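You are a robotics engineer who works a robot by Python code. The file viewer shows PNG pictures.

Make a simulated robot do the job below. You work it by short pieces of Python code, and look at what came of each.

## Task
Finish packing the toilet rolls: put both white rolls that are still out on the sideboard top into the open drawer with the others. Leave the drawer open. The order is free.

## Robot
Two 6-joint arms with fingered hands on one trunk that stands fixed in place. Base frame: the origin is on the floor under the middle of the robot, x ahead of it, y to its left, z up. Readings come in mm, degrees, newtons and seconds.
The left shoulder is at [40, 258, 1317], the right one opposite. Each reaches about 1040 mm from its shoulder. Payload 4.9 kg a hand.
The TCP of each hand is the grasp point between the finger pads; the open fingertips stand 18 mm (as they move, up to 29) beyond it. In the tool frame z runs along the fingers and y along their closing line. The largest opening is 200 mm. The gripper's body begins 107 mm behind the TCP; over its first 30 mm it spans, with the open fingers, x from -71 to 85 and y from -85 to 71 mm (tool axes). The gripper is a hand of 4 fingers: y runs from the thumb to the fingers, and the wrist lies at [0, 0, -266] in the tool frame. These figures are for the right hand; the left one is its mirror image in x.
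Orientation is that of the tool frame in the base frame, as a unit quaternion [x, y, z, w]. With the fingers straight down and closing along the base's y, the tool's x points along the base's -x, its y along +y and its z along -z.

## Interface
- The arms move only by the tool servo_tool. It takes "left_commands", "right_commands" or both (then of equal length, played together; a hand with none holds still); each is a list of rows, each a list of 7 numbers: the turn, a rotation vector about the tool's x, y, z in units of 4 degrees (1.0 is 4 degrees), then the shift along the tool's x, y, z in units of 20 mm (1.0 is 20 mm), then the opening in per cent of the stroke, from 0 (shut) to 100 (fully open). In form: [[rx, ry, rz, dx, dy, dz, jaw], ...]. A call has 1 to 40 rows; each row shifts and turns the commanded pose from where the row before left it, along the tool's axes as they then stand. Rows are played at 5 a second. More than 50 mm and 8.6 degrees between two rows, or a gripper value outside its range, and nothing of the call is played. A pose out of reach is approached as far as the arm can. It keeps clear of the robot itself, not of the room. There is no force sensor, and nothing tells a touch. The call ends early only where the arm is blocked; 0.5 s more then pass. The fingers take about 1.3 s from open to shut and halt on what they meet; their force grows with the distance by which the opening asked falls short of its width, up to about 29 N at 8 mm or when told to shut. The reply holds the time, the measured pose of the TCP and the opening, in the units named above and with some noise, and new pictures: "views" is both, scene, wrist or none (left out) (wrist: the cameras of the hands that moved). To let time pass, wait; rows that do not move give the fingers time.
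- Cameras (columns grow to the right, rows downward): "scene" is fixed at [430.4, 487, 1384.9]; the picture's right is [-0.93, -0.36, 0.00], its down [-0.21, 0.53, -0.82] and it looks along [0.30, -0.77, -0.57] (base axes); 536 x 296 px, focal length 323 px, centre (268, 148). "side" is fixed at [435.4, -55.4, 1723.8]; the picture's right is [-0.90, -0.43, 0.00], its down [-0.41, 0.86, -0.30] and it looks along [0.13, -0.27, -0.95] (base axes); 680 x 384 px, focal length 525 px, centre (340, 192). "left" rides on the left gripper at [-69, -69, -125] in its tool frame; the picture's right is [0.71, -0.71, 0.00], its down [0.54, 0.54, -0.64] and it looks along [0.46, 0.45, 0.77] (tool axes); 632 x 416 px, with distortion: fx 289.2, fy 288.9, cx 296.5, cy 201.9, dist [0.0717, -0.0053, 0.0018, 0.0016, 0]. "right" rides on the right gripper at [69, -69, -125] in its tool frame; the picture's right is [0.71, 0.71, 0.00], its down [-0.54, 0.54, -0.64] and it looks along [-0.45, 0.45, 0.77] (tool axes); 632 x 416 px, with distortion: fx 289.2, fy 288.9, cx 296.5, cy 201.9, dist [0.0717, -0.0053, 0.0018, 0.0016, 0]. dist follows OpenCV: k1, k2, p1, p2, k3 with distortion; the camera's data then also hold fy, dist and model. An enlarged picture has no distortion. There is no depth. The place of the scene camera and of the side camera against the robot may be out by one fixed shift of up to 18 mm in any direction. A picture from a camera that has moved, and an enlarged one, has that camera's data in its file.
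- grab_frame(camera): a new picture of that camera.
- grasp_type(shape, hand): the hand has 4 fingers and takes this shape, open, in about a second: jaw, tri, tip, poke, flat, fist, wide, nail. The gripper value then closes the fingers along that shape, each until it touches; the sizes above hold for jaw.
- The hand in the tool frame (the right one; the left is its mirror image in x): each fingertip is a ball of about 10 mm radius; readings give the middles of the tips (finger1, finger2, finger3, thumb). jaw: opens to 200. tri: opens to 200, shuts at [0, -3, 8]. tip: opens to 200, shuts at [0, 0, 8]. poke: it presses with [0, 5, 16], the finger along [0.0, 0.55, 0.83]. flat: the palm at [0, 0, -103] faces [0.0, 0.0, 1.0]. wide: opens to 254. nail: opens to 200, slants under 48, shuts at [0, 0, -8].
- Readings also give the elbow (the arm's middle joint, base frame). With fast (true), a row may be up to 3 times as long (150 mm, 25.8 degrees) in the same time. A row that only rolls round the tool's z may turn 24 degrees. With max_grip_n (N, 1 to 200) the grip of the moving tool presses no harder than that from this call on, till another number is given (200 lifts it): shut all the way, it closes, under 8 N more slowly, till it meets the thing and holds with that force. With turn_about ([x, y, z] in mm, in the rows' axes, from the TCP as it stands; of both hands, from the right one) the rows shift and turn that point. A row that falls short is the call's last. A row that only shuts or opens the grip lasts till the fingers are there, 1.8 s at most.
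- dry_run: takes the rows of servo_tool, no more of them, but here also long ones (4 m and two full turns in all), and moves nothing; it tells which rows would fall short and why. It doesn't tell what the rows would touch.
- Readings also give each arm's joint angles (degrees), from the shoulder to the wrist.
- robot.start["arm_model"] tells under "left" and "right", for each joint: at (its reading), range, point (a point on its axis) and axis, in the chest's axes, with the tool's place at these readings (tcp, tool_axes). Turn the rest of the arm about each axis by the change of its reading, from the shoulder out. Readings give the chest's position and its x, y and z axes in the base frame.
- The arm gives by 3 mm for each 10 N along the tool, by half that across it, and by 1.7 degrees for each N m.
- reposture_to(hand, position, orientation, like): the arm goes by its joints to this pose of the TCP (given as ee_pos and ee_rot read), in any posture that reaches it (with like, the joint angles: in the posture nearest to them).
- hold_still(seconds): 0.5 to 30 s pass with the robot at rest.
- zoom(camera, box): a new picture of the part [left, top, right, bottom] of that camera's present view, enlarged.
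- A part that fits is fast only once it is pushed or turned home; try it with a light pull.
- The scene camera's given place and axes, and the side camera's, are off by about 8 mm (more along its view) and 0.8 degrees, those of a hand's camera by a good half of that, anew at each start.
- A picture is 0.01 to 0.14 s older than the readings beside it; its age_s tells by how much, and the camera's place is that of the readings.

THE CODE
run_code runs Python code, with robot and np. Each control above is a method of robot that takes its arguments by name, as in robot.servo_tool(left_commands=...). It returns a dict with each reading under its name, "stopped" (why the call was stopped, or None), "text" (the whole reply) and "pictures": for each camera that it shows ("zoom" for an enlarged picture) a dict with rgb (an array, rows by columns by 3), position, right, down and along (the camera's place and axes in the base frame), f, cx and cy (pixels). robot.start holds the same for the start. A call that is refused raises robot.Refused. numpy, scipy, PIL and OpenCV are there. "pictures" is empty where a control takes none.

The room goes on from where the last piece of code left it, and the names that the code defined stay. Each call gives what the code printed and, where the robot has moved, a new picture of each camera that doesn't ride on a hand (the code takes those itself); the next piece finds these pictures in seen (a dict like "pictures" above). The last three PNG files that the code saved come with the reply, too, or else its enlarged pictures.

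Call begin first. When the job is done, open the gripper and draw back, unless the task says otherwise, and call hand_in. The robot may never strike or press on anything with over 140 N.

Request:
begin()

```text
The code runs in /workdir/runs/start0.
time: 0.0
left_ee_pos: [735.7, 258.1, 892.2]
left_ee_rot: [0.001, 1.0, 0.001, 0.001]
left_grip_width: 199.8
left_shape: jaw
left_fingertips: [[-110.2, 0.3, 7.8], [0.3, 109.6, 7.3], [109.4, -0.1, 8.2], [0.1, -109.7, 7.2]]
left_joint angles: [48.7, 0.0, 0.0, 55.2, 47.4, -130.8, 137.4]
left_elbow: [341.2, 258.0, 1093.8]
right_ee_pos: [458.2, -520.7, 1027.6]
right_ee_rot: [0.189, 0.982, 0.0, 0.0]
right_grip_width: 200.0
right_shape: jaw
right_fingertips: [[109.4, -0.4, 8.2], [0.0, 108.5, 8.3], [-109.1, -0.3, 7.8], [0.4, -110.1, 8.4]]
right_joint angles: [-8.1, 97.9, 0.0, 110.3, -114.2, 95.4, 103.5]
right_elbow: [79.4, -629.1, 1361.0]
chest position: [0.6, -1.2, 1315.9]
chest axes: [[1.0, 0.0, 0.0], [0.0, 1.0, 0.0], [0.0, 0.0, 1.0]]
at 0 s; pictures: scene, side
```

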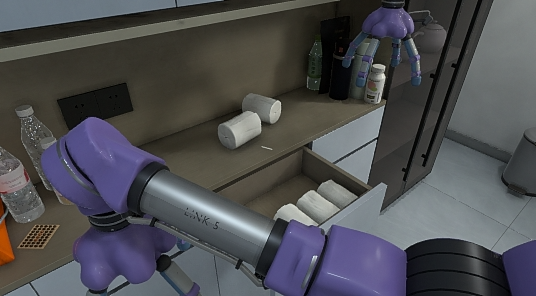

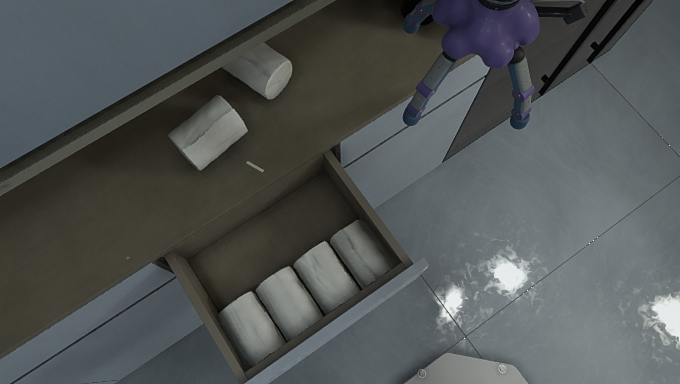

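```python
from PIL import Image
import json
print({k:v for k,v in robot.start.items() if k not in('pictures','text')})
for k,p in robot.start['pictures'].items():
    print(k,{a:b for a,b in p.items() if a!='rgb'})
def sv(p,name,s=1):
    im=Image.fromarray(p['rgb']); 
    if s!=1: im=im.resize((im.width*s,im.height*s),Image.LANCZOS)
    im.save(name)
sv(robot.start['pictures']['scene'],'a.png',3)
sv(robot.start['pictures']['side'],'b.png',2)
r=robot.grab_frame(camera='right'); sv(r['pictures']['right'],'c.png',2)
print({a:b for a,b in r['pictures']['right'].items() if a!='rgb'})
```

```text
{'stopped': None, 'time': 0.0, 'left_ee_pos': [735.7, 258.1, 892.2], 'left_ee_rot': [0.001, 1.0, 0.001, 0.001], 'left_grip_width': 199.8, 'left_shape': 'jaw', 'left_fingertips': [[-110.2, 0.3, 7.8], [0.3, 109.6, 7.3], [109.4, -0.1, 8.2], [0.1, -109.7, 7.2]], 'left_joint angles': [48.7, 0.0, 0.0, 55.2, 47.4, -130.8, 137.4], 'left_elbow': [341.2, 258.0, 1093.8], 'right_ee_pos': [458.2, -520.7, 1027.6], 'right_ee_rot': [0.189, 0.982, 0.0, 0.0], 'right_grip_width': 200.0, 'right_shape': 'jaw', 'right_fingertips': [[109.4, -0.4, 8.2], [0.0, 108.5, 8.3], [-109.1, -0.3, 7.8], [0.4, -110.1, 8.4]], 'right_joint angles': [-8.1, 97.9, 0.0, 110.3, -114.2, 95.4, 103.5], 'right_elbow': [79.4, -629.1, 1361.0], 'chest position': [0.6, -1.2, 1315.9], 'chest axes': [[1.0, 0.0, 0.0], [0.0, 1.0, 0.0], [0.0, 0.0, 1.0]], 'arm_model': {'left': {'at': [48.71, 0.0, 0.0, 55.22, 47.41, -130.76, 137.42], 'range': [[-66.0, 170.0], [-23.0, 147.0], [0.0, 0.0], [2.0, 144.0], [-164.0, 164.0], [-164.0, 164.0], [-172.0, 172.0]], 'point': [[40.0, 181.6, 0.0], [40.0, 258.1, 0.0], [124.1, 258.1, -73.9], [342.0, 258.1, -221.6], [473.5, 258.1, -222.8], [736.0, 258.1, -157.7], [736.1, 258.2, -212.7]], 'axis': [[0.0, -1.0,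 0.0], [0.6599, 0.0, 0.7514], [0.0, 0.0, 0.0], [0.0, -1.0, 0.0], [-0.9706, 0.0, -0.2407], [-0.6389, -0.586, 0.4984], [-0.0014, -0.0016, 1.0]], 'slides': [False, False, False, False, False, False, False], 'tcp': [736.4, 258.5, -423.4], 'tool_axes': [[-1.0, 0.001, -0.0014], [0.001, 1.0, 0.0016], [0.0014, 0.0016, -1.0]]}, 'right': {'at': [-8.12, 97.88, 0.0, 110.33, -114.23, 95.4, 103.47], 'range': [[-66.0, 170.0], [-23.0, 147.0], [0.0, 0.0], [2.0, 144.0], [-164.0, 164.0], [-164.0, 164.0], [-172.0, 172.0]], 'point': [[40.0, -181.7, 0.0], [40.0, -258.1, 0.0], [42.2, -369.0, 15.2], [79.7, -627.8, 46.0], [208.9, -614.4, 25.7], [458.2, -521.2, -22.9], [458.2, -521.2, -77.9]], 'axis': [[0.0, -1.0, 0.0], [-0.99, 0.0, 0.1413], [0.0, 0.0, 0.0], [0.14, 0.1371, 0.9806], [0.9215, 0.3442, -0.1797], [0.1252, 0.8569, -0.5001], [-0.0001, 0.0001, -1.0]], 'slides': [False, False, False, False, False, False, False], 'tcp': [458.1, -521.2, -288.6], 'tool_axes': [[-0.9286, 0.3711, 0.0001], [0.3711, 0.9286, 0.0001], [-0.0001, 0.0001, -1.0]]}}}
scene {'position': array([ 430.4,  487. , 1384.9]), 'right': array([-0.9312, -0.3644,  0.    ]), 'down': array([-0.2077,  0.5307, -0.8218]), 'along': array([ 0.2995, -0.7652, -0.5698]), 'f': 323.1, 'cx': 268.0, 'cy': 148.0, 'age_s': 0.028}
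right {'position': array([ 368. , -559.6, 1152. ]), 'right': array([-3.944e-01,  9.189e-01,  5.000e-04]), 'down': array([0.7039, 0.3017, 0.6429]), 'along': array([ 0.5906,  0.2539, -0.7659]), 'f': 289.2, 'cx': 296.5, 'cy': 201.9, 'fy': 288.9, 'dist': array([ 0.0717, -0.0053,  0.0018,  0.0016,  0.    ]), 'model': 'radial', 'age_s': 0.016}
left {'position': array([ 804.1,  188.2, 1017.8]), 'right': array([-0.7077, -0.7065, -0.0023]), 'down': array([-0.5424,  0.5411,  0.6427]), 'along': array([-0.4528,  0.4561, -0.7662]), 'f': 289.2, 'cx': 296.5, 'cy': 201.9, 'fy': 288.9, 'dist': array([ 0.0717, -0.0053,  0.0018,  0.0016,  0.    ]), 'model': 'radial', 'age_s': 0.022}
side {'position': array([ 435.4,  -55.4, 1723.8]), 'right': array([-0.9017, -0.4324,  0.    ]), 'down': array([-0.4127,  0.8606, -0.2986]), 'along': array([ 0.1291, -0.2692, -0.9544]), 'f': 524.6, 'cx': 340.0, 'cy': 192.0, 'age_s': 0.033}
{'position': array([ 368. , -559.6, 1152. ]), 'right': array([-3.944e-01,  9.189e-01,  5.000e-04]), 'down': array([0.7039, 0.3017, 0.6429]), 'along': array([ 0.5906,  0.2539, -0.7659]), 'f': 289.2, 'cx': 296.5, 'cy': 201.9, 'fy': 288.9, 'dist': array([ 0.0717, -0.0053,  0.0018,  0.0016,  0.    ]), 'model': 'radial', 'age_s': 0.016}
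at 0 s; pictures: a.png, b.png, c.png
```

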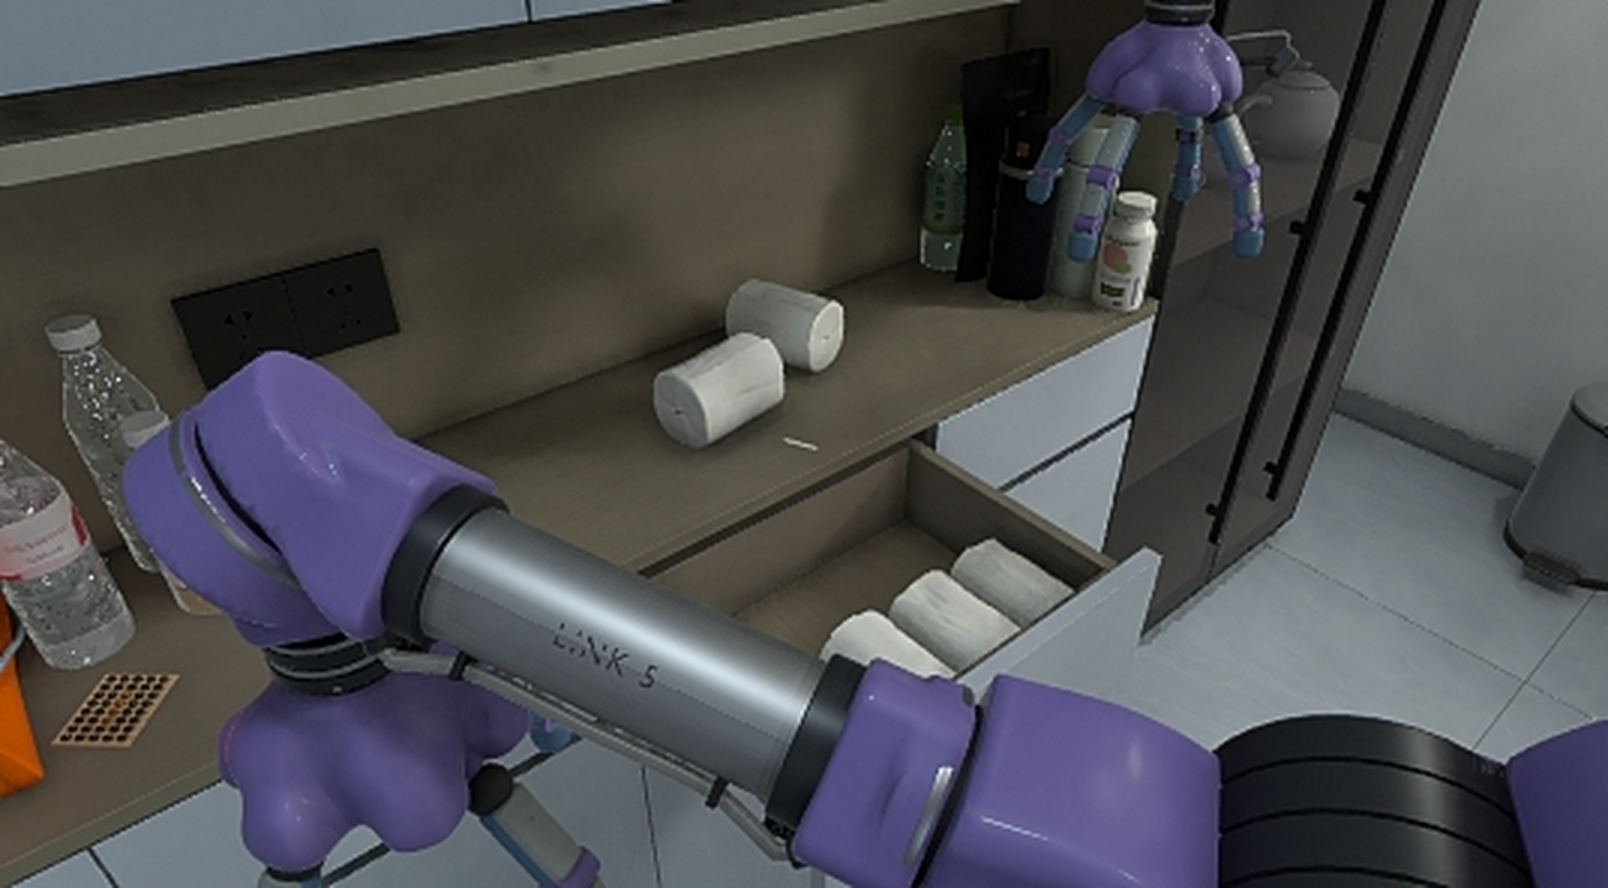

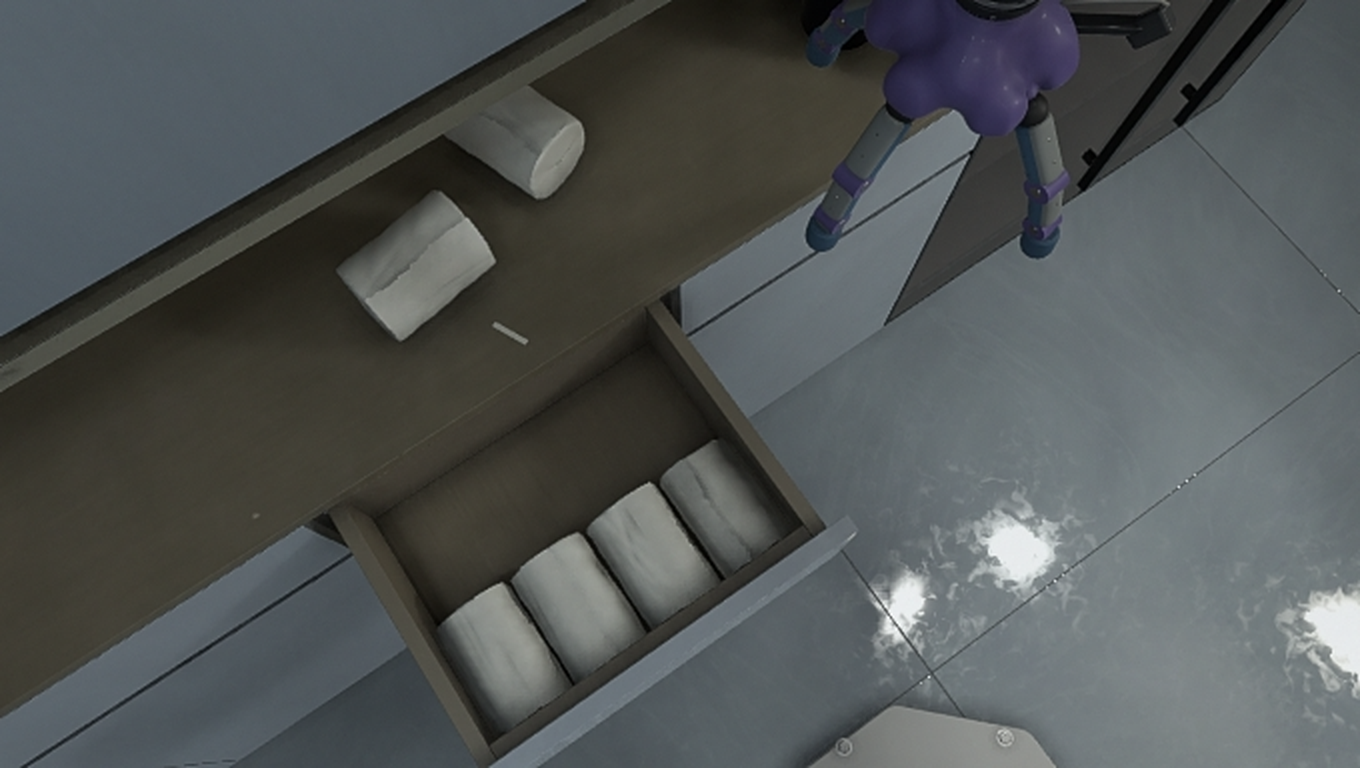

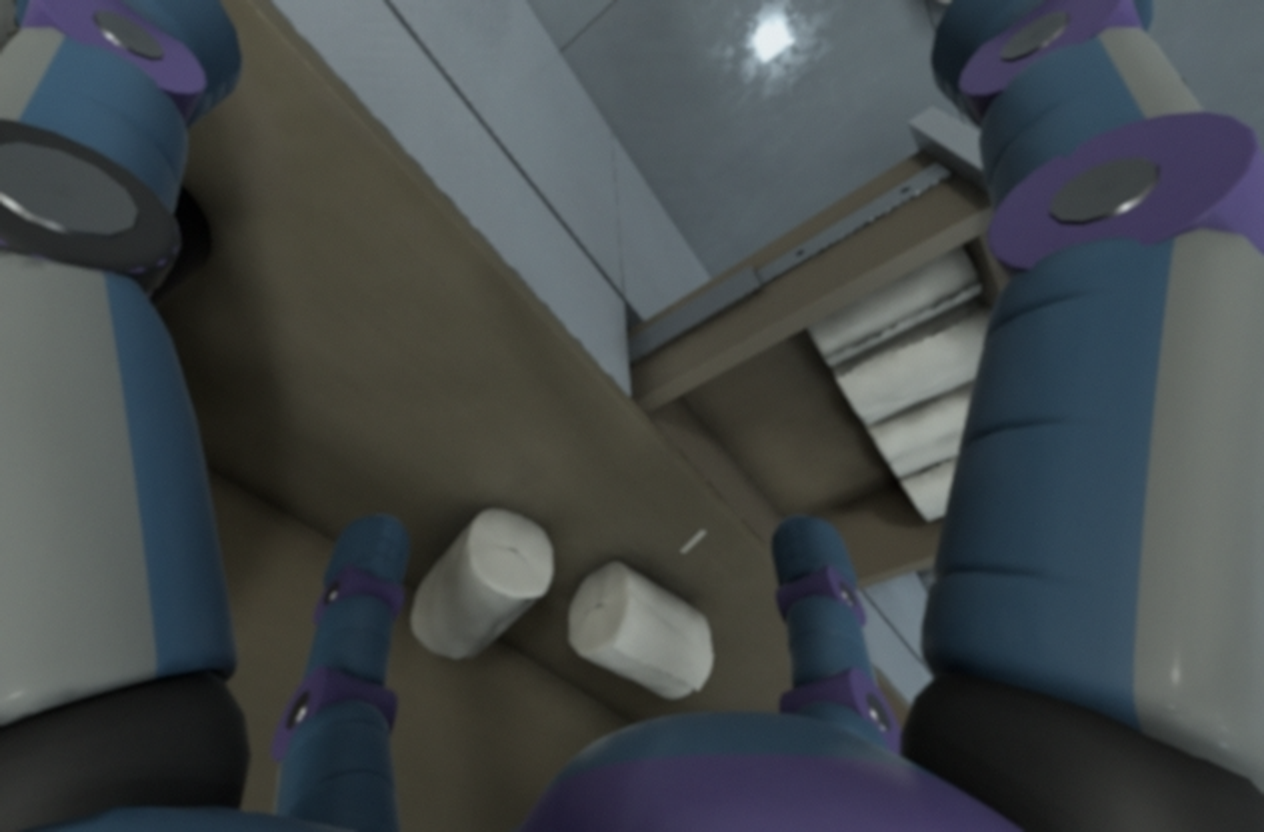

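```python
import cv2
from scipy.spatial.transform import Rotation as R
def ray(p,u,v):
    if 'dist' in p and p.get('dist') is not None:
        K=np.array([[p['f'],0,p['cx']],[0,p.get('fy',p['f']),p['cy']],[0,0,1]])
        x,y=cv2.undistortPoints(np.array([[[u,v]]],float),K,np.array(p['dist'],float))[0,0]
    else:
        x=(u-p['cx'])/p['f'];y=(v-p['cy'])/p.get('fy',p['f'])
    d=np.array(p['right'])*x+np.array(p['down'])*y+np.array(p['along'])
    return np.array(p['position'],float),d/np.linalg.norm(d)
def tri(*obs):
    A=np.zeros((3,3));b=np.zeros(3);rs=[]
    for p,u,v in obs:
        o,d=ray(p,u,v);M=np.eye(3)-np.outer(d,d);A+=M;b+=M@o;rs.append((o,M))
    X=np.linalg.solve(A,b)
    return X.round(1),[round(float(np.linalg.norm(M@(X-o))),1) for o,M in rs]
def onz(p,u,v,z):
    o,d=ray(p,u,v);return (o+d*(z-o[2])/d[2]).round(1)
def proj(p,X):
    X=np.atleast_2d(np.array(X,float))-p['position']
    c=np.stack([X@p['right'],X@p['down'],X@p['along']],1)
    K=np.array([[p['f'],0,p['cx']],[0,p.get('fy',p['f']),p['cy']],[0,0,1]])
    d=np.array(p['dist'],float) if p.get('dist') is not None else np.zeros(5)
    return cv2.projectPoints(c,np.zeros(3),np.zeros(3),K,d)[0][:,0]
S0=robot.start['pictures']['scene'];D0=robot.start['pictures']['side'];R0=r['pictures']['right']
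z1=robot.zoom(camera='scene',box=[200,70,400,240])['pictures']['zoom']
z2=robot.zoom(camera='side',box=[150,20,310,190])['pictures']['zoom']
z3=robot.zoom(camera='side',box=[150,130,440,384])['pictures']['zoom']
for z,n in((z1,'a'),(z2,'b'),(z3,'c')):
    print(z['rgb'].shape,{a:b for a,b in z.items() if a!='rgb'}); sv(z,n+'.png')
```

```text
(296, 536, 3) {'position': array([ 430.4,  487. , 1384.9]), 'right': array([-0.9312, -0.3644,  0.    ]), 'down': array([-0.2077,  0.5307, -0.8218]), 'along': array([ 0.2995, -0.7652, -0.5698]), 'f': 562.6, 'cx': 212.3, 'cy': 135.8, 'age_s': 0.028}
(384, 680, 3) {'position': array([ 435.4,  -55.4, 1723.8]), 'right': array([-0.9017, -0.4324,  0.    ]), 'down': array([-0.4127,  0.8606, -0.2986]), 'along': array([ 0.1291, -0.2692, -0.9544]), 'f': 1185.0, 'cx': 588.5, 'cy': 388.5, 'age_s': 0.033}
(384, 680, 3) {'position': array([ 435.4,  -55.4, 1723.8]), 'right': array([-0.9017, -0.4324,  0.    ]), 'down': array([-0.4127,  0.8606, -0.2986]), 'along': array([ 0.1291, -0.2692, -0.9544]), 'f': 793.1, 'cx': 408.0, 'cy': 93.7, 'age_s': 0.033}
at 0 s; pictures: a.png, b.png, c.png
```

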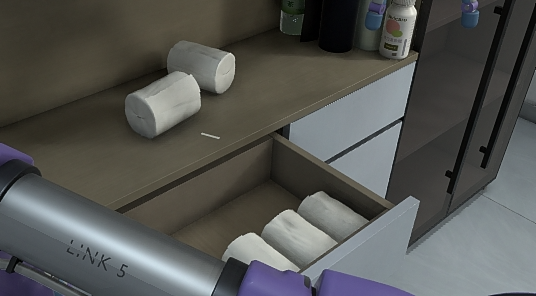

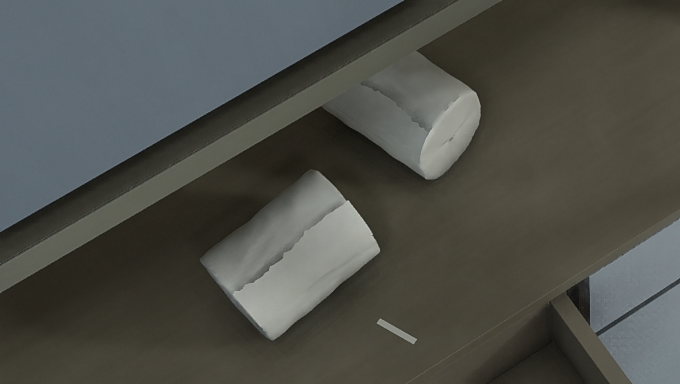

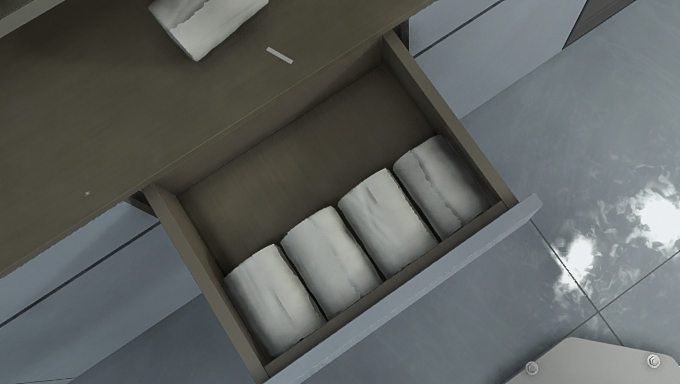

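```python
print('stick a',tri((z1,201,133.5),(z2,378,321),(R0,341,275.5)), tri((z1,201,133.5),(z2,378,321)))
print('stick b',tri((z1,219.5,137),(z2,416,341.5),(R0,352,266)), tri((z1,219.5,137),(z2,416,341.5)))
print('B face center',tri((z1,226,73),(z2,450,137),(R0,256.5,275)))
print('A left face center',tri((z1,139,117),(z2,237,300)))
print('A right face center',tri((z2,346,212),(R0,300,303)))
print('drawer back right inner floor',tri((z1,271,179),(z3,384,65)))
print('drawer back right inner top',tri((z1,273,136),(z3,384,36)))
print('drawer front panel right top outer',tri((z1,419,200),(z3,542,205)))
print('drawer front panel right top inner',tri((z1,410,196),(z3,535,193)))
print('drawer side inner front top',tri((z1,388,209),(z3,508,208)))
```

```text
stick a (array([ 753.8, -293.2,  808.8]), [5.2, 12.4, 12.1]) (array([ 749.7, -291.3,  804. ]), [7.2, 7.2])
stick b (array([ 716.8, -290.5,  811.7]), [5.0, 13.1, 12.4]) (array([ 712.1, -288. ,  807.9]), [7.6, 7.6])
B face center (array([ 764.3, -454.6,  848.4]), [5.3, 12.1, 11.1])
A left face center (array([ 849. , -248.1,  841.4]), [8.5, 8.5])
A right face center (array([ 800. , -357.4,  859.9]), [10.8, 10.8])
drawer back right inner floor (array([ 634.2, -376.2,  668.1]), [7.1, 7.1])
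drawer back right inner top (array([ 635.6, -380.8,  769.4]), [9.3, 9.3])
drawer front panel right top outer (array([ 365.3, -262.5,  792.1]), [5.8, 5.8])
drawer front panel right top inner (array([ 378.6, -273.1,  787.6]), [6.4, 6.4])
drawer side inner front top (array([ 403.6, -245.4,  773.6]), [10.2, 10.2])
at 0 s; pictures: none, as the robot has not moved
```

```python
zt=806
e1=onz(D0,0,358,zt);e2=onz(D0,475,56,zt);print('edge',e1,e2,np.degrees(np.arctan2(*(e2-e1)[1::-1])))
e1=onz(S0,0,884/3,zt);e2=onz(S0,1155/3,312/3,zt);print('edge scene',e1,e2,np.degrees(np.arctan2(*(e2-e1)[1::-1])))
e1=onz(S0,410/3,441/3,zt);e2=onz(S0,915/3,262/3,zt);print('back scene',e1,e2,np.degrees(np.arctan2(*(e2-e1)[1::-1])))
for n,(u,v) in dict(BRin=(384,36),BLin=(176,195),BLo=(143,190),FRin=(508,208),FLin=(264,368)).items(): print(n,onz(z3,u,v,770))
for n,(u,v) in dict(BR=(384,65),BL=(180,199)).items(): print(n,onz(z3,u,v,668))
for n,(u,v) in dict(r1=(245,255),r2=(306,216),r3=(363,179),r4=(415,146)).items(): print(n,onz(z3,u,v,735))
# shelf
for n,(u,v) in dict(a=(0,288),b=(497,0),c=(0,265),d=(455,0)).items(): print('side',n,[onz(z2,u,v,z) for z in (1150,1200,1250)])
for n,(u,v) in dict(a=(0,186/3),b=(1015/3,3/3),c=(0,151/3),d=(880/3,0)).items(): print('scene',n,[onz(S0,u,v,z) for z in (1150,1200,1250)])
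```

```text
edge [945.5 192.6 806. ] [ 439.6 -687.1  806. ] -119.90245042107124
edge scene [1030.6  350.7  806. ] [ 418.5 -738.6  806. ] -119.33252488709857
back scene [1123.  -144.4  806. ] [ 753.4 -776.1  806. ] -120.33138439128163
BRin [ 626.  -381.3  770. ]
BLin [762.3 -86.9 770. ]
BLo [801.5 -74.9 770. ]
FRin [ 393.3 -246.4  770. ]
FLin [570.7  41.1 770. ]
BR [ 627.1 -376.8  668. ]
BL [789.6 -87.9 668. ]
r1 [659.9 -60.6 735. ]
r2 [ 614.7 -135.3  735. ]
r3 [ 571.6 -207.9  735. ]
r4 [ 530.7 -274.9  735. ]
side a [array([ 813.3, -134.1, 1150. ]), array([ 780.4, -127.3, 1200. ]), array([ 747.5, -120.4, 1250. ])]
side b [array([ 659.2, -402.4, 1150. ]), array([ 639.7, -372.2, 1200. ]), array([ 620.2, -341.9, 1250. ])]
side c [array([ 820.7, -145. , 1150. ]), array([ 787.1, -137.2, 1200. ]), array([ 753.5, -129.4, 1250. ])]
side d [array([ 680.6, -392.1, 1150. ]), array([ 659.2, -362.8, 1200. ]), array([ 637.9, -333.4, 1250. ])]
scene a [array([1184.6,   82.7, 1150. ]), array([1024.1,  168.8, 1200. ]), array([ 863.5,  254.8, 1250. ])]
scene b [array([ 659.8, -815.1, 1150. ]), array([ 610.9, -538. , 1200. ]), array([ 562.1, -260.8, 1250. ])]
scene c [array([1259.7,   31.4, 1150. ]), array([1083.2,  128.4, 1200. ]), array([ 906.7,  225.3, 1250. ])]
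scene d [array([ 821.1, -772.6, 1150. ]), array([ 737.9, -504.5, 1200. ]), array([ 654.8, -236.4, 1250. ])]
at 0 s; pictures: none, as the robot has not moved
```

```python
from scipy.optimize import least_squares
AM=robot.start['arm_model']['right']; CH=np.array([0,0,1316.5])
U=np.array([.5,.8660,0]);W=np.array([.8660,-.5,0]);Z=np.array([0,0,1.])
def uwz(p): p=np.array(p,float); return np.stack([p@U,p@W,p@Z],-1).round(1)
def xyz(u,w,z): return u*U+w*W+z*Z
def fk(q):
    Rm=np.eye(3);t=np.zeros(3);pts=[];axs=[]
    for i in range(7):
        a=np.array(AM['axis'][i]);p=np.array(AM['point'][i])
        pts.append(Rm@p+t+CH);axs.append(Rm@a)
        if np.linalg.norm(a)<.5: continue
        Ri=R.from_rotvec(a/np.linalg.norm(a)*np.radians(q[i]-AM['at'][i])).as_matrix()
        t=t+Rm@(p-Ri@p);Rm=Rm@Ri
    return Rm@np.array(AM['tcp'])+t+CH,Rm@np.array(AM['tool_axes']).T,np.array(pts),np.array(axs)
idx=[0,1,3,4,5,6];lo=np.array(AM['range'])[idx,0];hi=np.array(AM['range'])[idx,1]
def ik(P,M,q0):
    def f(x):
        q=np.zeros(7);q[idx]=x;p,m,_,_=fk(q)
        return np.r_[p-P,R.from_matrix(m@M.T).as_rotvec()*300]
    s=least_squares(f,np.clip(np.array(q0,float)[idx],lo+.01,hi-.01),bounds=(lo,hi),max_nfev=60)
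    q=np.zeros(7);q[idx]=s.x;return q,np.linalg.norm(s.fun)
def ikall(P,M,n=25):
    out=[];rng=np.random.default_rng(0)
    for k in range(n):
        q0=np.zeros(7);q0[idx]=rng.uniform(lo,hi)
        q,e=ik(P,M,q0)
        if e<1 and not any(np.abs(q-o).max()<2 for o in out): out.append(q)
    return out
def ori(yaw,tilt=0,tdir=None,spin=0):
    """X pattern; camera on the side opposite to heading yaw; tilt leans the wrist back against heading tdir"""
    h=np.array([np.cos(np.radians(yaw)),np.sin(np.radians(yaw)),0]);l=np.cross(Z,h)
    M=np.stack([(l-h)/2**.5,(l+h)/2**.5,-Z],1)
    if tdir is None: tdir=yaw
    h2=np.array([np.cos(np.radians(tdir)),np.sin(np.radians(tdir)),0])
    return R.from_rotvec(np.cross(h2,Z)*np.radians(tilt)).as_matrix()@M@R.from_euler('z',spin,degrees=True).as_matrix()
np.set_printoptions(suppress=True,precision=2,linewidth=150)
print(ori(-30,25))
for n,P,M in [('view',xyz(150,560,930),ori(-30,10)),('A',np.array([825,-303,855.]),ori(-24,25)),('place',xyz(80,660,720),ori(-30,10)),('place2',xyz(230,660,720),ori(-30,10))]:
    for q in ikall(P,M): print(n,q.round(0),'elbow',fk(q)[2][3].round(),'wrist',uwz(fk(q)[2][5]))
```

```text
[[-0.2   0.91  0.37]
 [ 0.93  0.29 -0.21]
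 [-0.3   0.3  -0.91]]
A [ 44.  -0.   0.  54. 143.  90. 133.] elbow [ 324. -258. 1072.] wrist [ 138.4  754.4 1095.8]
A [ 44.  -0.   0.  54.  16. -90.   6.] elbow [ 324. -258. 1072.] wrist [ 138.4  754.4 1095.8]
place [ 16.  -2.   0.  81. 138. 107. 131.] elbow [ 173. -242.  967.] wrist [ 80.  613.9 981.7]
place [  16.   -3.    0.   81.   27. -107.   19.] elbow [ 173. -242.  967.] wrist [ 80.  613.9 981.7]
place2 [ 31. -14.   0.  57. 132.  97. 144.] elbow [ 254. -167. 1023.] wrist [230.  613.9 981.7]
place2 [ 31. -14.   0.  57.  11. -97.  23.] elbow [ 254. -167. 1023.] wrist [230.  613.9 981.7]
at 0 s; pictures: none, as the robot has not moved
```

```python
sv(robot.start['pictures']['left'],'a.png',2)
z=robot.zoom(camera='scene',box=[320,0,480,90])['pictures']['zoom'];sv(z,'b.png',2)
z=robot.zoom(camera='side',box=[380,0,620,135])['pictures']['zoom'];sv(z,'c.png',2)
```

```text
at 0 s; pictures: a.png, b.png, c.png
```

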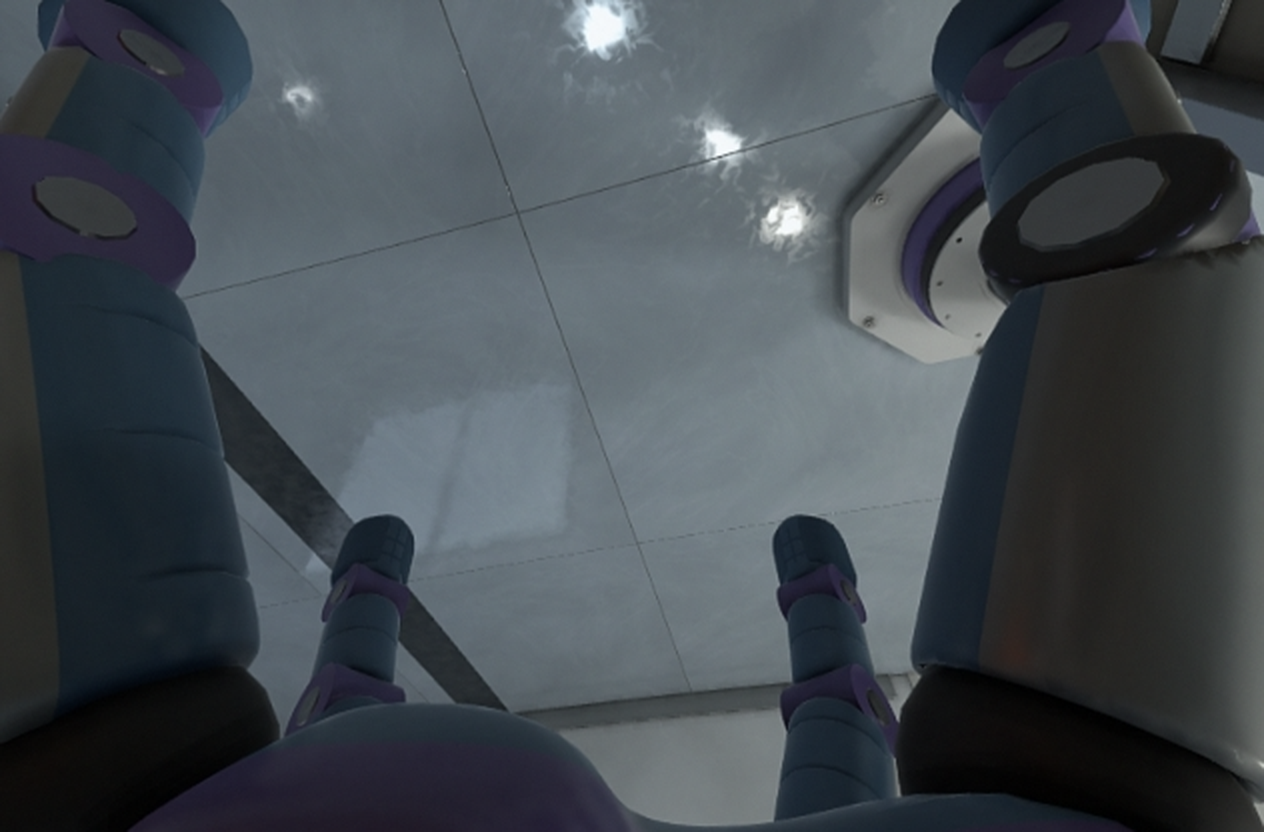

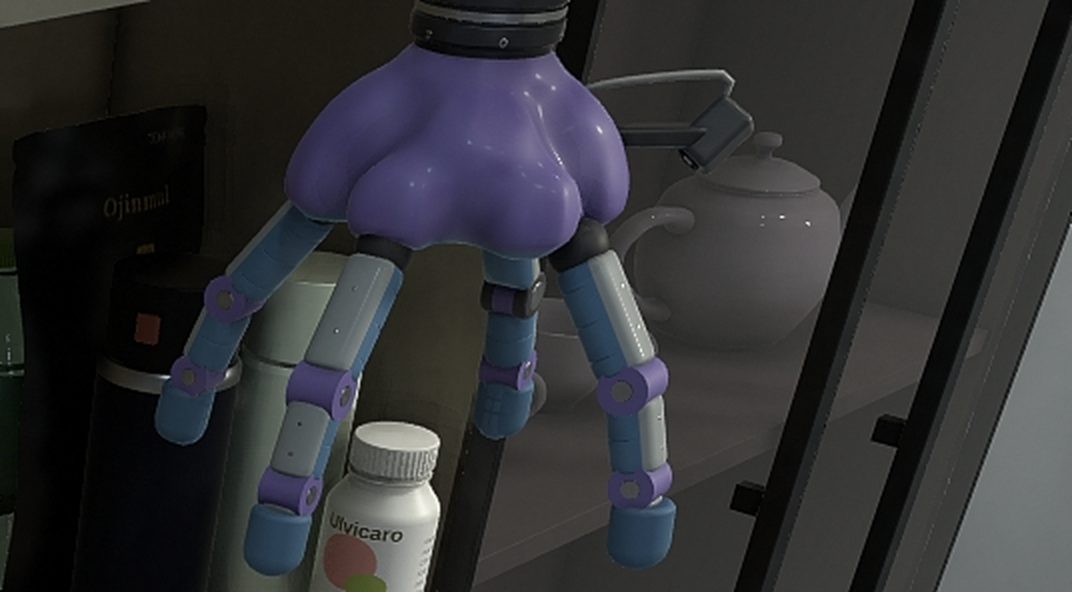

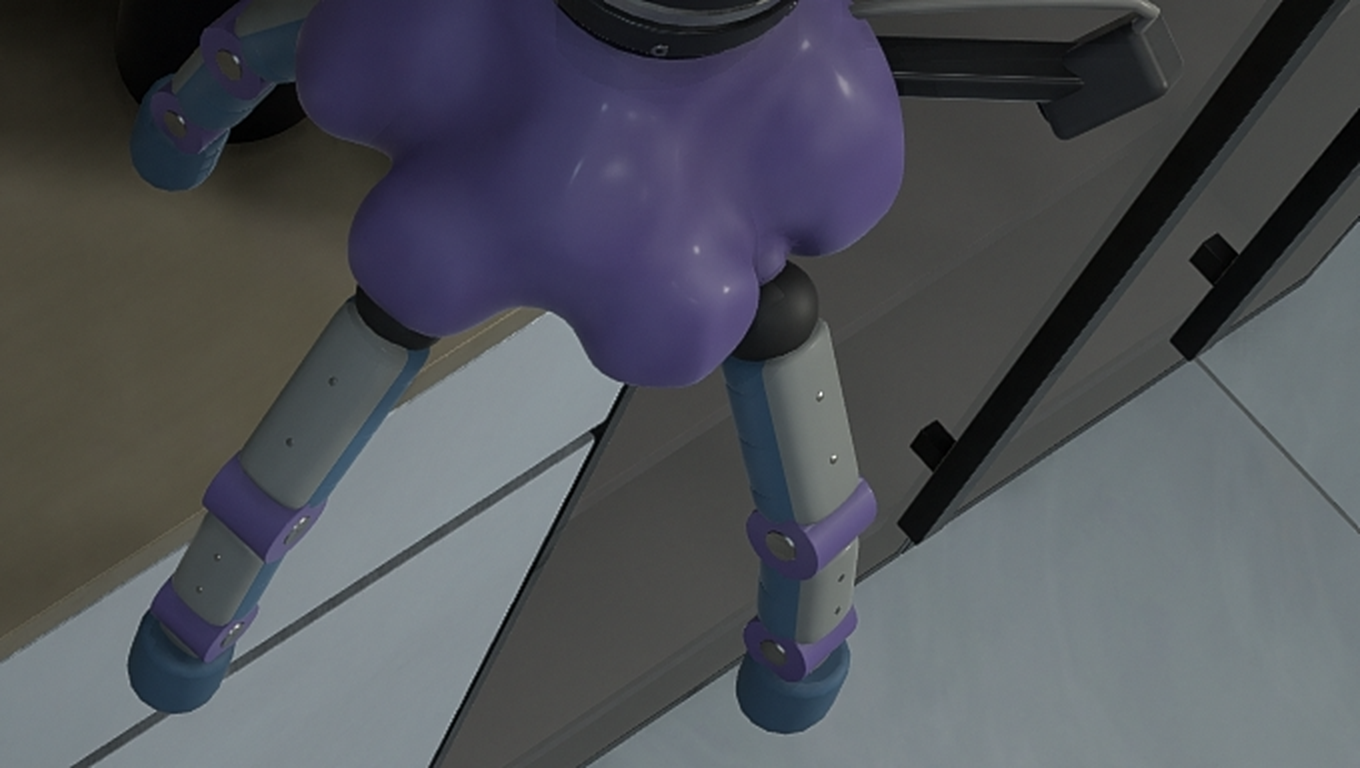

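```python
st=robot.start
def cur(s=None):
    s=s or st
    return np.array(s['right_ee_pos']),R.from_quat(s['right_ee_rot']).as_matrix(),np.array(s['right_joint angles'])
P0,M0,q0=cur()
print(uwz(P0))
for P in [np.array([330,-520,1030.]),np.array([300,-480,1030.]),np.array([350,-470,1030.]),np.array([300,-560,1030.])]:
    q,e=ik(P,M0,q0);print(P,uwz(P),q.round(),round(e,1),'elbow',fk(q)[2][3].round())
    for qq in ikall(P,M0,20): print('   ',qq.round())
for P,M in [(np.array([400,-420,950.]),ori(-30,20)),(np.array([450,-350,950.]),ori(-30,20)),(xyz(50,520,950),ori(-30,20))]:
    print(P,uwz(P))
    for qq in ikall(P,M,20): print('   ',qq.round(),fk(qq)[2][3].round())
```

```text
[-221.8  657.2 1027.6]
[ 330. -520. 1030.] [-285.3  545.8 1030. ] [  -4.   90.    0.  118. -132.  120.   99.] 88.6 elbow [  73. -631. 1314.]
[ 300. -480. 1030.] [-265.7  499.8 1030. ] [  -5.   90.    0.  128. -134.  121.  109.] 94.0 elbow [  73. -631. 1314.]
[ 350. -470. 1030.] [-232.   538.1 1030. ] [  -4.   90.    0.  125. -130.  115.  108.] 58.3 elbow [  73. -631. 1314.]
[ 300. -560. 1030.] [-335.   539.8 1030. ] [  -5.   90.    0.  112. -134.  125.   90.] 120.2 elbow [  73. -631. 1313.]
[ 400. -420.  950.] [-163.7  556.4  950. ]
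[ 450. -350.  950.] [-78.1 564.7 950. ]
    [ -2.  24.   0. 135. 130. 153. 114.] [  59. -412.  975.]
    [  -2.   24.    0.  135.   78. -153.   62.] [  59. -411.  975.]
[ 475.32 -216.7   950.  ] [ 50. 520. 950.]
at 0 s; pictures: none, as the robot has not moved
```

```python
def body(q,op=110):
    p,m,pts,ax=fk(q)
    sp=[]
    for a in ([op,0,8],[-op,0,8],[0,op,8],[0,-op,8],[op*.9,0,-45],[-op*.9,0,-45],[0,op*.9,-45],[0,-op*.9,-45]): sp.append((p+m@np.array(a),14))
    sp+= [(p+m@np.array([0,0,-125]),75),(p+m@np.array([75,-75,-135]),25),(p+m@np.array([0,0,-200]),45),(pts[5],55),(pts[5]-ax[5]*45,50)]
    for t in np.linspace(0,.8,5): sp.append((pts[3]*(1-t)+pts[5]*t,60 if t<.4 else 42))
    return sp
def summary(qs,op=110):
    wmax=-1e9;zmin=1e9;wtop=-1e9
    for q in qs:
        for c,r_ in body(q,op):
            u,w,z=uwz(c);wmax=max(wmax,w+r_);zmin=min(zmin,z-r_)
            if z+r_>1200: wtop=max(wtop,w+r_)
    return round(wmax),round(wtop),round(zmin)
print('now',summary([q0]))
for P,M in [(xyz(-80,565,950),ori(-30,20)),(xyz(-20,600,950),ori(-30,20)),(xyz(-100,600,950),ori(-30,30)),(xyz(0,560,900),ori(-30,10)),(xyz(-100,560,930),ori(-30,10)),(xyz(-150,590,1000),ori(-30,20))]:
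    print(P.round(),uwz(P))
    for qq in ikall(P,M,20):
        qs=[q0+(qq-q0)*t for t in np.linspace(0,1,21)]
        print('   ',qq.round(),summary(qs))
```

```text
now (780, 732, 1006)
[ 449. -352.  950.] [-80. 565. 950.]
    [ -3.  25.   0. 135. 132. 152. 115.] (786, 779, 897)
    [  -3.   25.    0.  135.   79. -152.   62.] (868, 868, 891)
[ 510. -317.  950.] [-20. 600. 950.]
    [  7.   5.   0. 126. 107. 156.  95.] (781, 768, 890)
    [   7.    5.    0.  126.   61. -156.   49.] (886, 886, 887)
[ 470. -387.  950.] [-100.  600.  950.]
    [ -8.  35.   0. 136. 150. 126. 140.] (804, 804, 890)
    [  -8.   35.    0.  136.   59. -126.   49.] (849, 849, 890)
    [ -38.  145.    0.  136. -151.   49. -100.] (814, 767, 890)
    [-38. 145.   0. 136.  54. -49. 106.] (780, 732, 890)
[ 485. -280.  900.] [ -0. 560. 900.]
    [  5.  -0.   0. 122. 100. 164.  87.] (780, 739, 845)
    [   5.   -0.    0.  122.   68. -164.   56.] (900, 900, 839)
[ 435. -367.  930.] [-100.  560.  930.]
    [ -2.  37.   0. 130. 153. 150. 125.] (823, 823, 884)
    [  -2.   37.    0.  130.   96. -150.   69.] (892, 892, 882)
    [ -37.  143.    0.  130. -107.   34. -134.] (793, 732, 895)
    [-37. 143.   0. 130.  90. -34.  64.] (780, 732, 893)
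[ 436. -425. 1000.] [-150.  590. 1000.]
at 0 s; pictures: none, as the robot has not moved
```

```python
BOX=[([-3000,720,1210],[3000,2000,3000]),([-3000,720,0],[3000,2000,810]),([-3000,725,0],[-300,2000,1130]),([-3000,690,0],[-430,2000,3000]),([-50,440,600],[350,730,795]),([-100,780,0],[250,2000,900])]
BL=np.array([b[0] for b in BOX],float);BH=np.array([b[1] for b in BOX],float)
def clear(q,op=60):
    sp=body(q,op);C=np.array([uwz(c) for c,_ in sp]);Rr=np.array([r_ for _,r_ in sp])
    d=np.linalg.norm(np.maximum(np.maximum(BL[None]-C[:,None],C[:,None]-BH[None]),0),axis=2)-Rr[:,None]
    X=np.array([c for c,_ in sp]);trunk=np.linalg.norm(X[:13,:2],axis=1)-Rr[:13]-170
    return min(d.min(),trunk.min())
way=[q0,np.array([-35,90,0,115,-114,60,103.]),np.array([-50,70,0,118,-60,10,60.]),np.array([-40,45,0,115,0,-30,20.]),np.array([-15,20,0,115,35,-85,20.]),np.array([0,5,0,118,48,-125,40.])]
for a,b in zip(way,way[1:]):
    qs=[a+(b-a)*t for t in np.linspace(0,1,9)]
    print([round(clear(q)) for q in qs],uwz(fk(b)[0]),fk(b)[1][:,2])
st=robot.servo_tool(right_commands=[[0,0,0,0,0,0,62]]*2,views='none');print(st['right_fingertips'],st['right_grip_width'])
zA=robot.zoom(camera='scene',box=[320,0,480,90])['pictures']['zoom'];sv(zA,'b.png',2)
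zB=robot.zoom(camera='side',box=[380,0,620,135])['pictures']['zoom'];sv(zB,'c.png',2)
```

```text
[-2, 2, 7, 14, 24, 41, 59, 69, 80] [-193.9  560.9  821.4] [ 0.06  0.17 -0.98]
[80, 54, 34, 24, 13, 13, 17, 12, 11] [-75.  500.5 804.1] [ 0.59  0.55 -0.6 ]
[11, 5, 4, 9, 17, 27, 32, 32, 37] [-151.8  611.7  763.6] [ 0.79 -0.05 -0.62]
[37, 37, 31, 29, 30, 16, -2, -14, -14] [-61.7 613.9 764.3] [ 0.47 -0.08 -0.88]
[-14, -14, -14, -14, -14, -14, -14, 0, 14] [ 17.3 590.  848.6] [ 0.3  -0.01 -0.95]
[[70.3, 0.2, 7.4], [0.3, 70.4, 7.7], [-71.0, 0.0, 8.0], [0.2, -72.2, 7.8]] 123.6
at 2 s; pictures: scene, side, b.png, c.png
```

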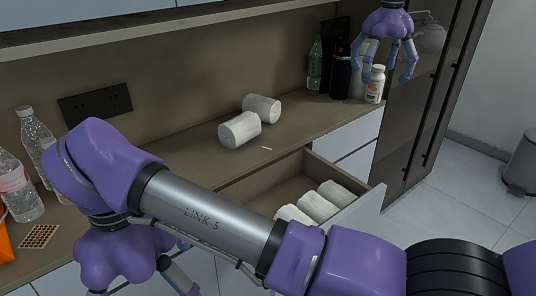

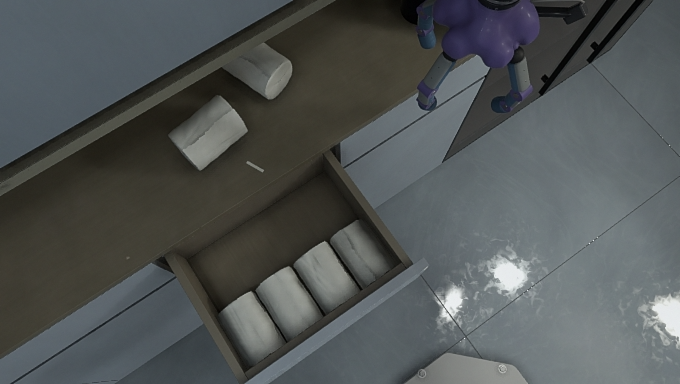

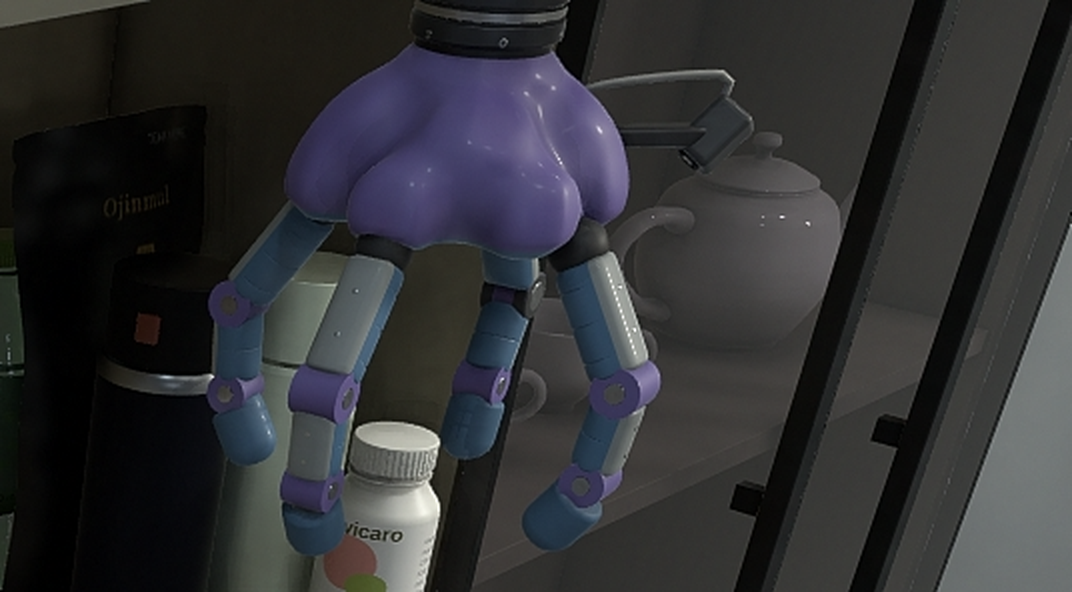

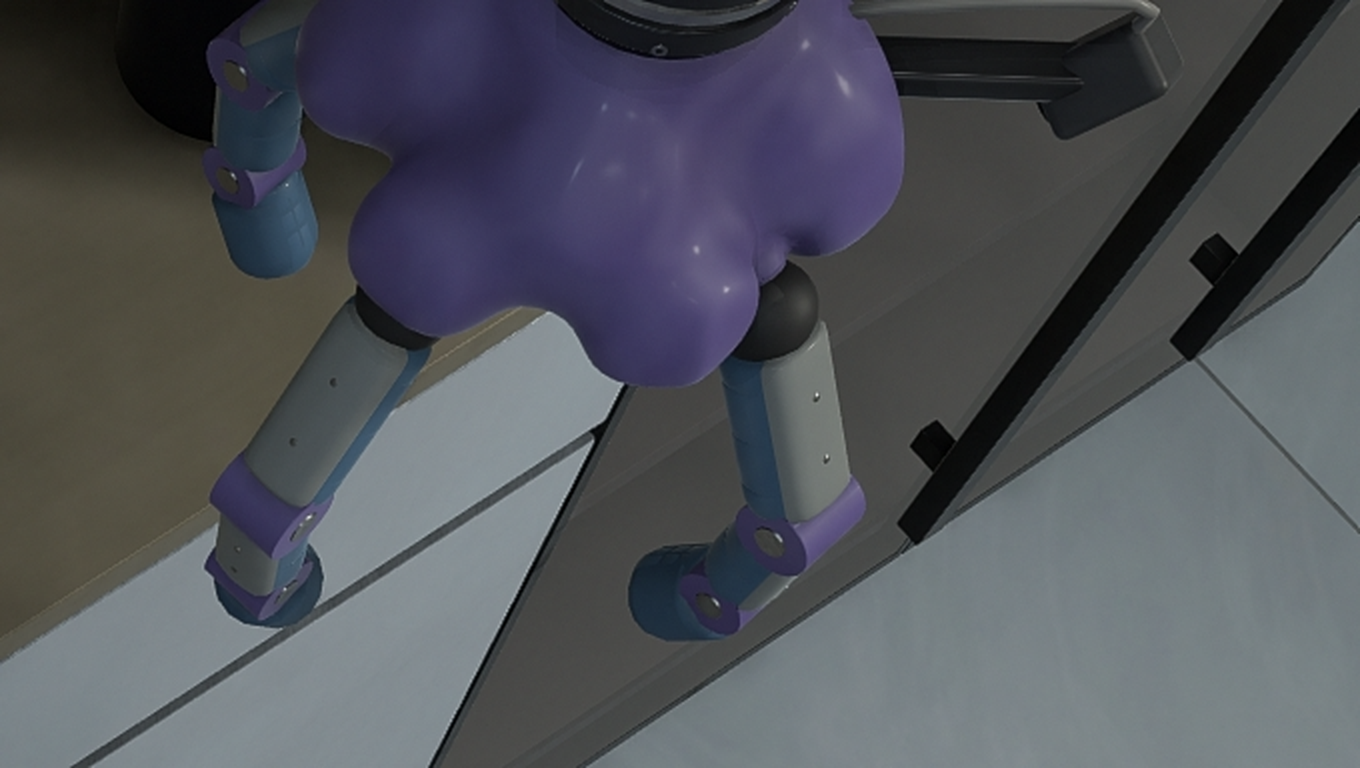

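```python
P,M,_=cur()
def onplane(p,u,v,P,M,ax,val):
    o,d=ray(p,u,v);o=M.T@(o-P);d=M.T@d;return (o+d*(val-o[ax])/d[ax]).round(1)
print('f1 tip',onplane(zA,546/2,527/2,P,M,1,0),'dip',onplane(zA,581/2,487/2,P,M,1,10),'pip',onplane(zA,614/2,394/2,P,M,1,10),'base',onplane(zA,581/2,243/2,P,M,1,0))
print('f3 tip',onplane(zA,250/2,442/2,P,M,1,0),'dip',onplane(zA,224/2,395/2,P,M,1,10),'pip',onplane(zA,229/2,305/2,P,M,1,10))
def score(way,n=7):
    cs=[]
    for k,(a,b) in enumerate(zip(way,way[1:])):
        ts=np.linspace(0,1,n)[1:]
        for t in ts:
            c=clear(a+(b-a)*t)
            if k==0: c=c+ (1-t)*80
            cs.append(c)
    return np.array(cs)
import time
t0=time.time()
way=[q0,np.array([-35,98,0,112,-114,60,103.]),np.array([-45,85,0,112,-40,0,40.]),np.array([-35,70,0,115,60,-40,20.]),np.array([-5,35,0,120,70,-100,30.]),np.array([10,5,0,118,48,-125,40.])]
def cost(way):
    s=score(way,5);return np.sum(np.exp(-np.minimum(s,110)/25))+1e-4*sum(np.abs(b-a).sum() for a,b in zip(way,way[1:]))
best=cost(way);rng=np.random.default_rng(1)
while time.time()-t0<25:
    w2=[x.copy() for x in way];k=rng.integers(1,len(way))
    dq=np.zeros(7);dq[idx]=rng.normal(0,1,6)*np.array([5,5,5,15,10,15])*rng.choice([.4,1,2]);w2[k]+=dq
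    w2[k][idx]=np.clip(w2[k][idx],lo+8,hi-8)
    if w2[-1][1]>25 or w2[-1][5]>-70 or not 10<w2[-1][4]<80 or not 0<w2[-1][6]<80: continue
    c=cost(w2)
    if c<best: best=c;way=w2
for a,b in zip(way,way[1:]):
    qs=[a+(b-a)*t for t in np.linspace(0,1,9)]
    print(b.round(),[round(clear(q)) for q in qs],uwz(fk(b)[0]),fk(b)[1][:,2])
```

```text
f1 tip [72.7  0.  21.8] dip [86.8 10.  -3.8] pip [ 90.5  10.  -46.2] base [  58.    -0.  -100.7]
f3 tip [-77.9   0.   21.1] dip [-90.3  10.   -2. ] pip [-94.8  10.  -44.4]
[ -41.  108.    0.  136. -104.  104.   69.] [-2, 13, 30, 50, 72, 98, 128, 160, 145] [-269.5  274.8  956.2] [-0.78 -0.03 -0.62]
[-22. 113.   0. 134. -54.  13.  66.] [145, 130, 119, 119, 114, 116, 145, 142, 140] [  72.6  510.8 1060.9] [ 0.4   0.66 -0.64]
[ -48.   63.    0.  136.   20. -104.   66.] [140, 138, 116, 96, 112, 106, 111, 74, 116] [-288.2  563.4  874.6] [ 0.44 -0.66 -0.61]
[ -43.   62.    0.  136.   56. -131.   76.] [116, 123, 126, 132, 137, 142, 148, 154, 160] [-337.8  490.9  858.8] [ 0.03 -0.69 -0.73]
[   1.   24.    0.  136.   53. -132.   76.] [160, 152, 139, 130, 122, 110, 119, 133, 113] [ -69.7  636.4 1010.7] [ 0.53 -0.28 -0.8 ]
at 2 s; pictures: none, as the robot has not moved
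```

```python
def goq(q):
    global st
    p,m,_,_=fk(q)
    st=robot.reposture_to(hand='right',position=list(map(float,p)),orientation=list(map(float,R.from_matrix(m).as_quat())),like=list(map(float,q)))
    print(st['stopped'],np.round(q),st['right_joint angles'],uwz(st['right_ee_pos']),st['time'])
    return np.abs(np.array(st['right_joint angles'])-q).max()
st=robot.servo_tool(right_commands=[[0,0,0,0,0,0,30]],views='none')
ok=True
for a,b in [(way[0],way[1])]:
    for t in (.33,.66,1):
        e=goq(a+(b-a)*t)
        if e>8: ok=False;break
print(st['text'])
```

```text
None [ -19.  101.    0.  119. -111.   98.   92.] [-19.2, 101.3, 0.0, 118.8, -110.8, 97.9, 92.5] [-220.8  538.1  969.4] 5.2
None [ -30.  104.    0.  127. -108.  101.   81.] [-30.9, 106.1, 0.0, 127.3, -105.9, 98.9, 81.4] [-237.7  408.4  942.9] 6.5
None [ -41.  108.    0.  136. -104.  104.   69.] [-41.3, 107.1, 0.0, 136.0, -104.7, 104.2, 69.1] [-268.3  274.7  956.1] 7.9
time: 7.9
left_ee_pos: [736.0, 258.2, 891.9]
left_ee_rot: [0.001, 1.0, 0.001, 0.001]
left_grip_width: 199.9
left_shape: jaw
left_fingertips: [[-110.2, 0.3, 7.8], [0.3, 109.6, 7.3], [109.4, -0.1, 8.2], [0.1, -109.7, 7.2]]
left_joint angles: [48.7, 0.0, 0.0, 55.2, 47.4, -130.7, 137.4]
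left_elbow: [341.2, 258.0, 1093.8]
right_ee_pos: [103.7, -369.7, 956.1]
right_ee_rot: [-0.254, 0.864, 0.107, -0.421]
right_grip_width: 58.5
right_shape: jaw
right_fingertips: [[39.1, 0.2, 7.4], [-0.2, 38.6, 7.7], [-38.2, -0.5, 8.5], [0.3, -40.6, 8.1]]
right_joint angles: [-41.3, 107.1, 0.0, 136.0, -104.7, 104.2, 69.1]
right_elbow: [135.6, -615.7, 1379.0]
chest position: [1.0, -0.9, 1315.9]
chest axes: [[1.0, 0.0, -0.0003], [0.0, 1.0, -0.0003], [0.0003, 0.0003, 1.0]]
at 8 s; pictures: scene, side
```

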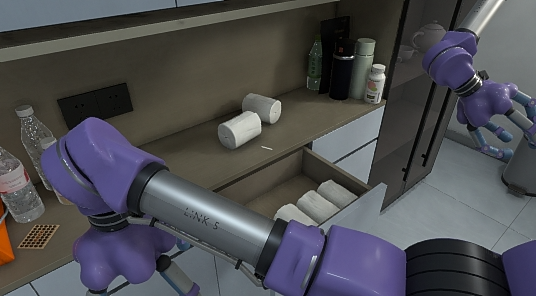

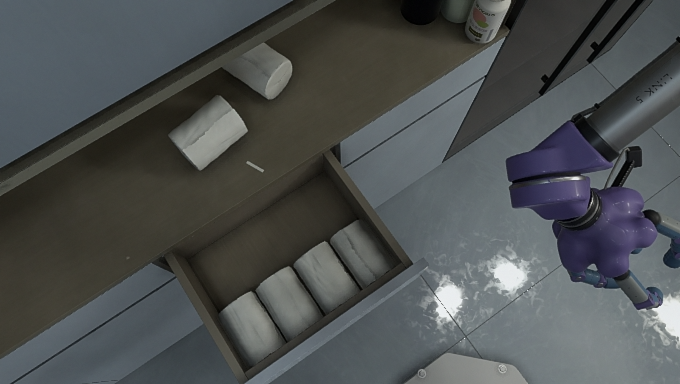

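```python
ok=True
for k,ts in [(1,(.35,.7,1)),(2,(.28,.72,1)),(3,(1,)),(4,(.5,1))]:
    a,b=way[k],way[k+1]
    for t in ts:
        try: e=goq(a+(b-a)*t)
        except robot.Refused as ex: print('refused',k,t,ex);ok=False;break
        if e>10 or st['stopped']: ok=False;break
    if not ok: break
```

```text
None [-35. 109.   0. 135. -86.  72.  68.] [-35.3, 111.2, 0.0, 135.3, -84.8, 70.6, 67.6] [-143.7  327.2  935. ] 9.6
None [-28. 111.   0. 135. -69.  40.  67.] [-28.4, 112.6, 0.0, 134.7, -66.7, 39.3, 65.7] [-12.  414.4 975.3] 11.4
None [-22. 113.   0. 134. -54.  13.  66.] [-22.4, 113.9, 0.0, 134.4, -51.3, 12.6, 64.2] [  71.7  510.7 1060.3] 12.9
None [-29.  99.   0. 135. -33. -20.  66.] [-30.0, 100.4, 0.0, 134.8, -35.5, -20.9, 69.9] [  74.6  593.3 1080. ] 14.7
None [-41.  77.   0. 136.  -1. -71.  66.] [-41.2, 78.9, 0.0, 135.5, -0.7, -71.4, 67.3] [-129.7  661.3  969.4] 17.1
None [ -48.   63.    0.  136.   20. -104.   66.] [-48.2, 64.8, 0.0, 136.0, 20.6, -103.8, 66.9] [-287.3  564.5  874. ] 18.8
None [ -43.   62.    0.  136.   56. -131.   76.] [-43.3, 62.6, 0.0, 136.0, 55.4, -130.8, 75.6] [-337.2  490.7  857.5] 20.5
None [ -21.   43.    0.  136.   54. -132.   76.] [-21.1, 43.7, 0.0, 135.9, 54.5, -131.6, 75.9] [-213.6  567.   902.8] 22.5
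refused 4 1 it found no way there; nothing moved
at 22 s; pictures: scene, side
```

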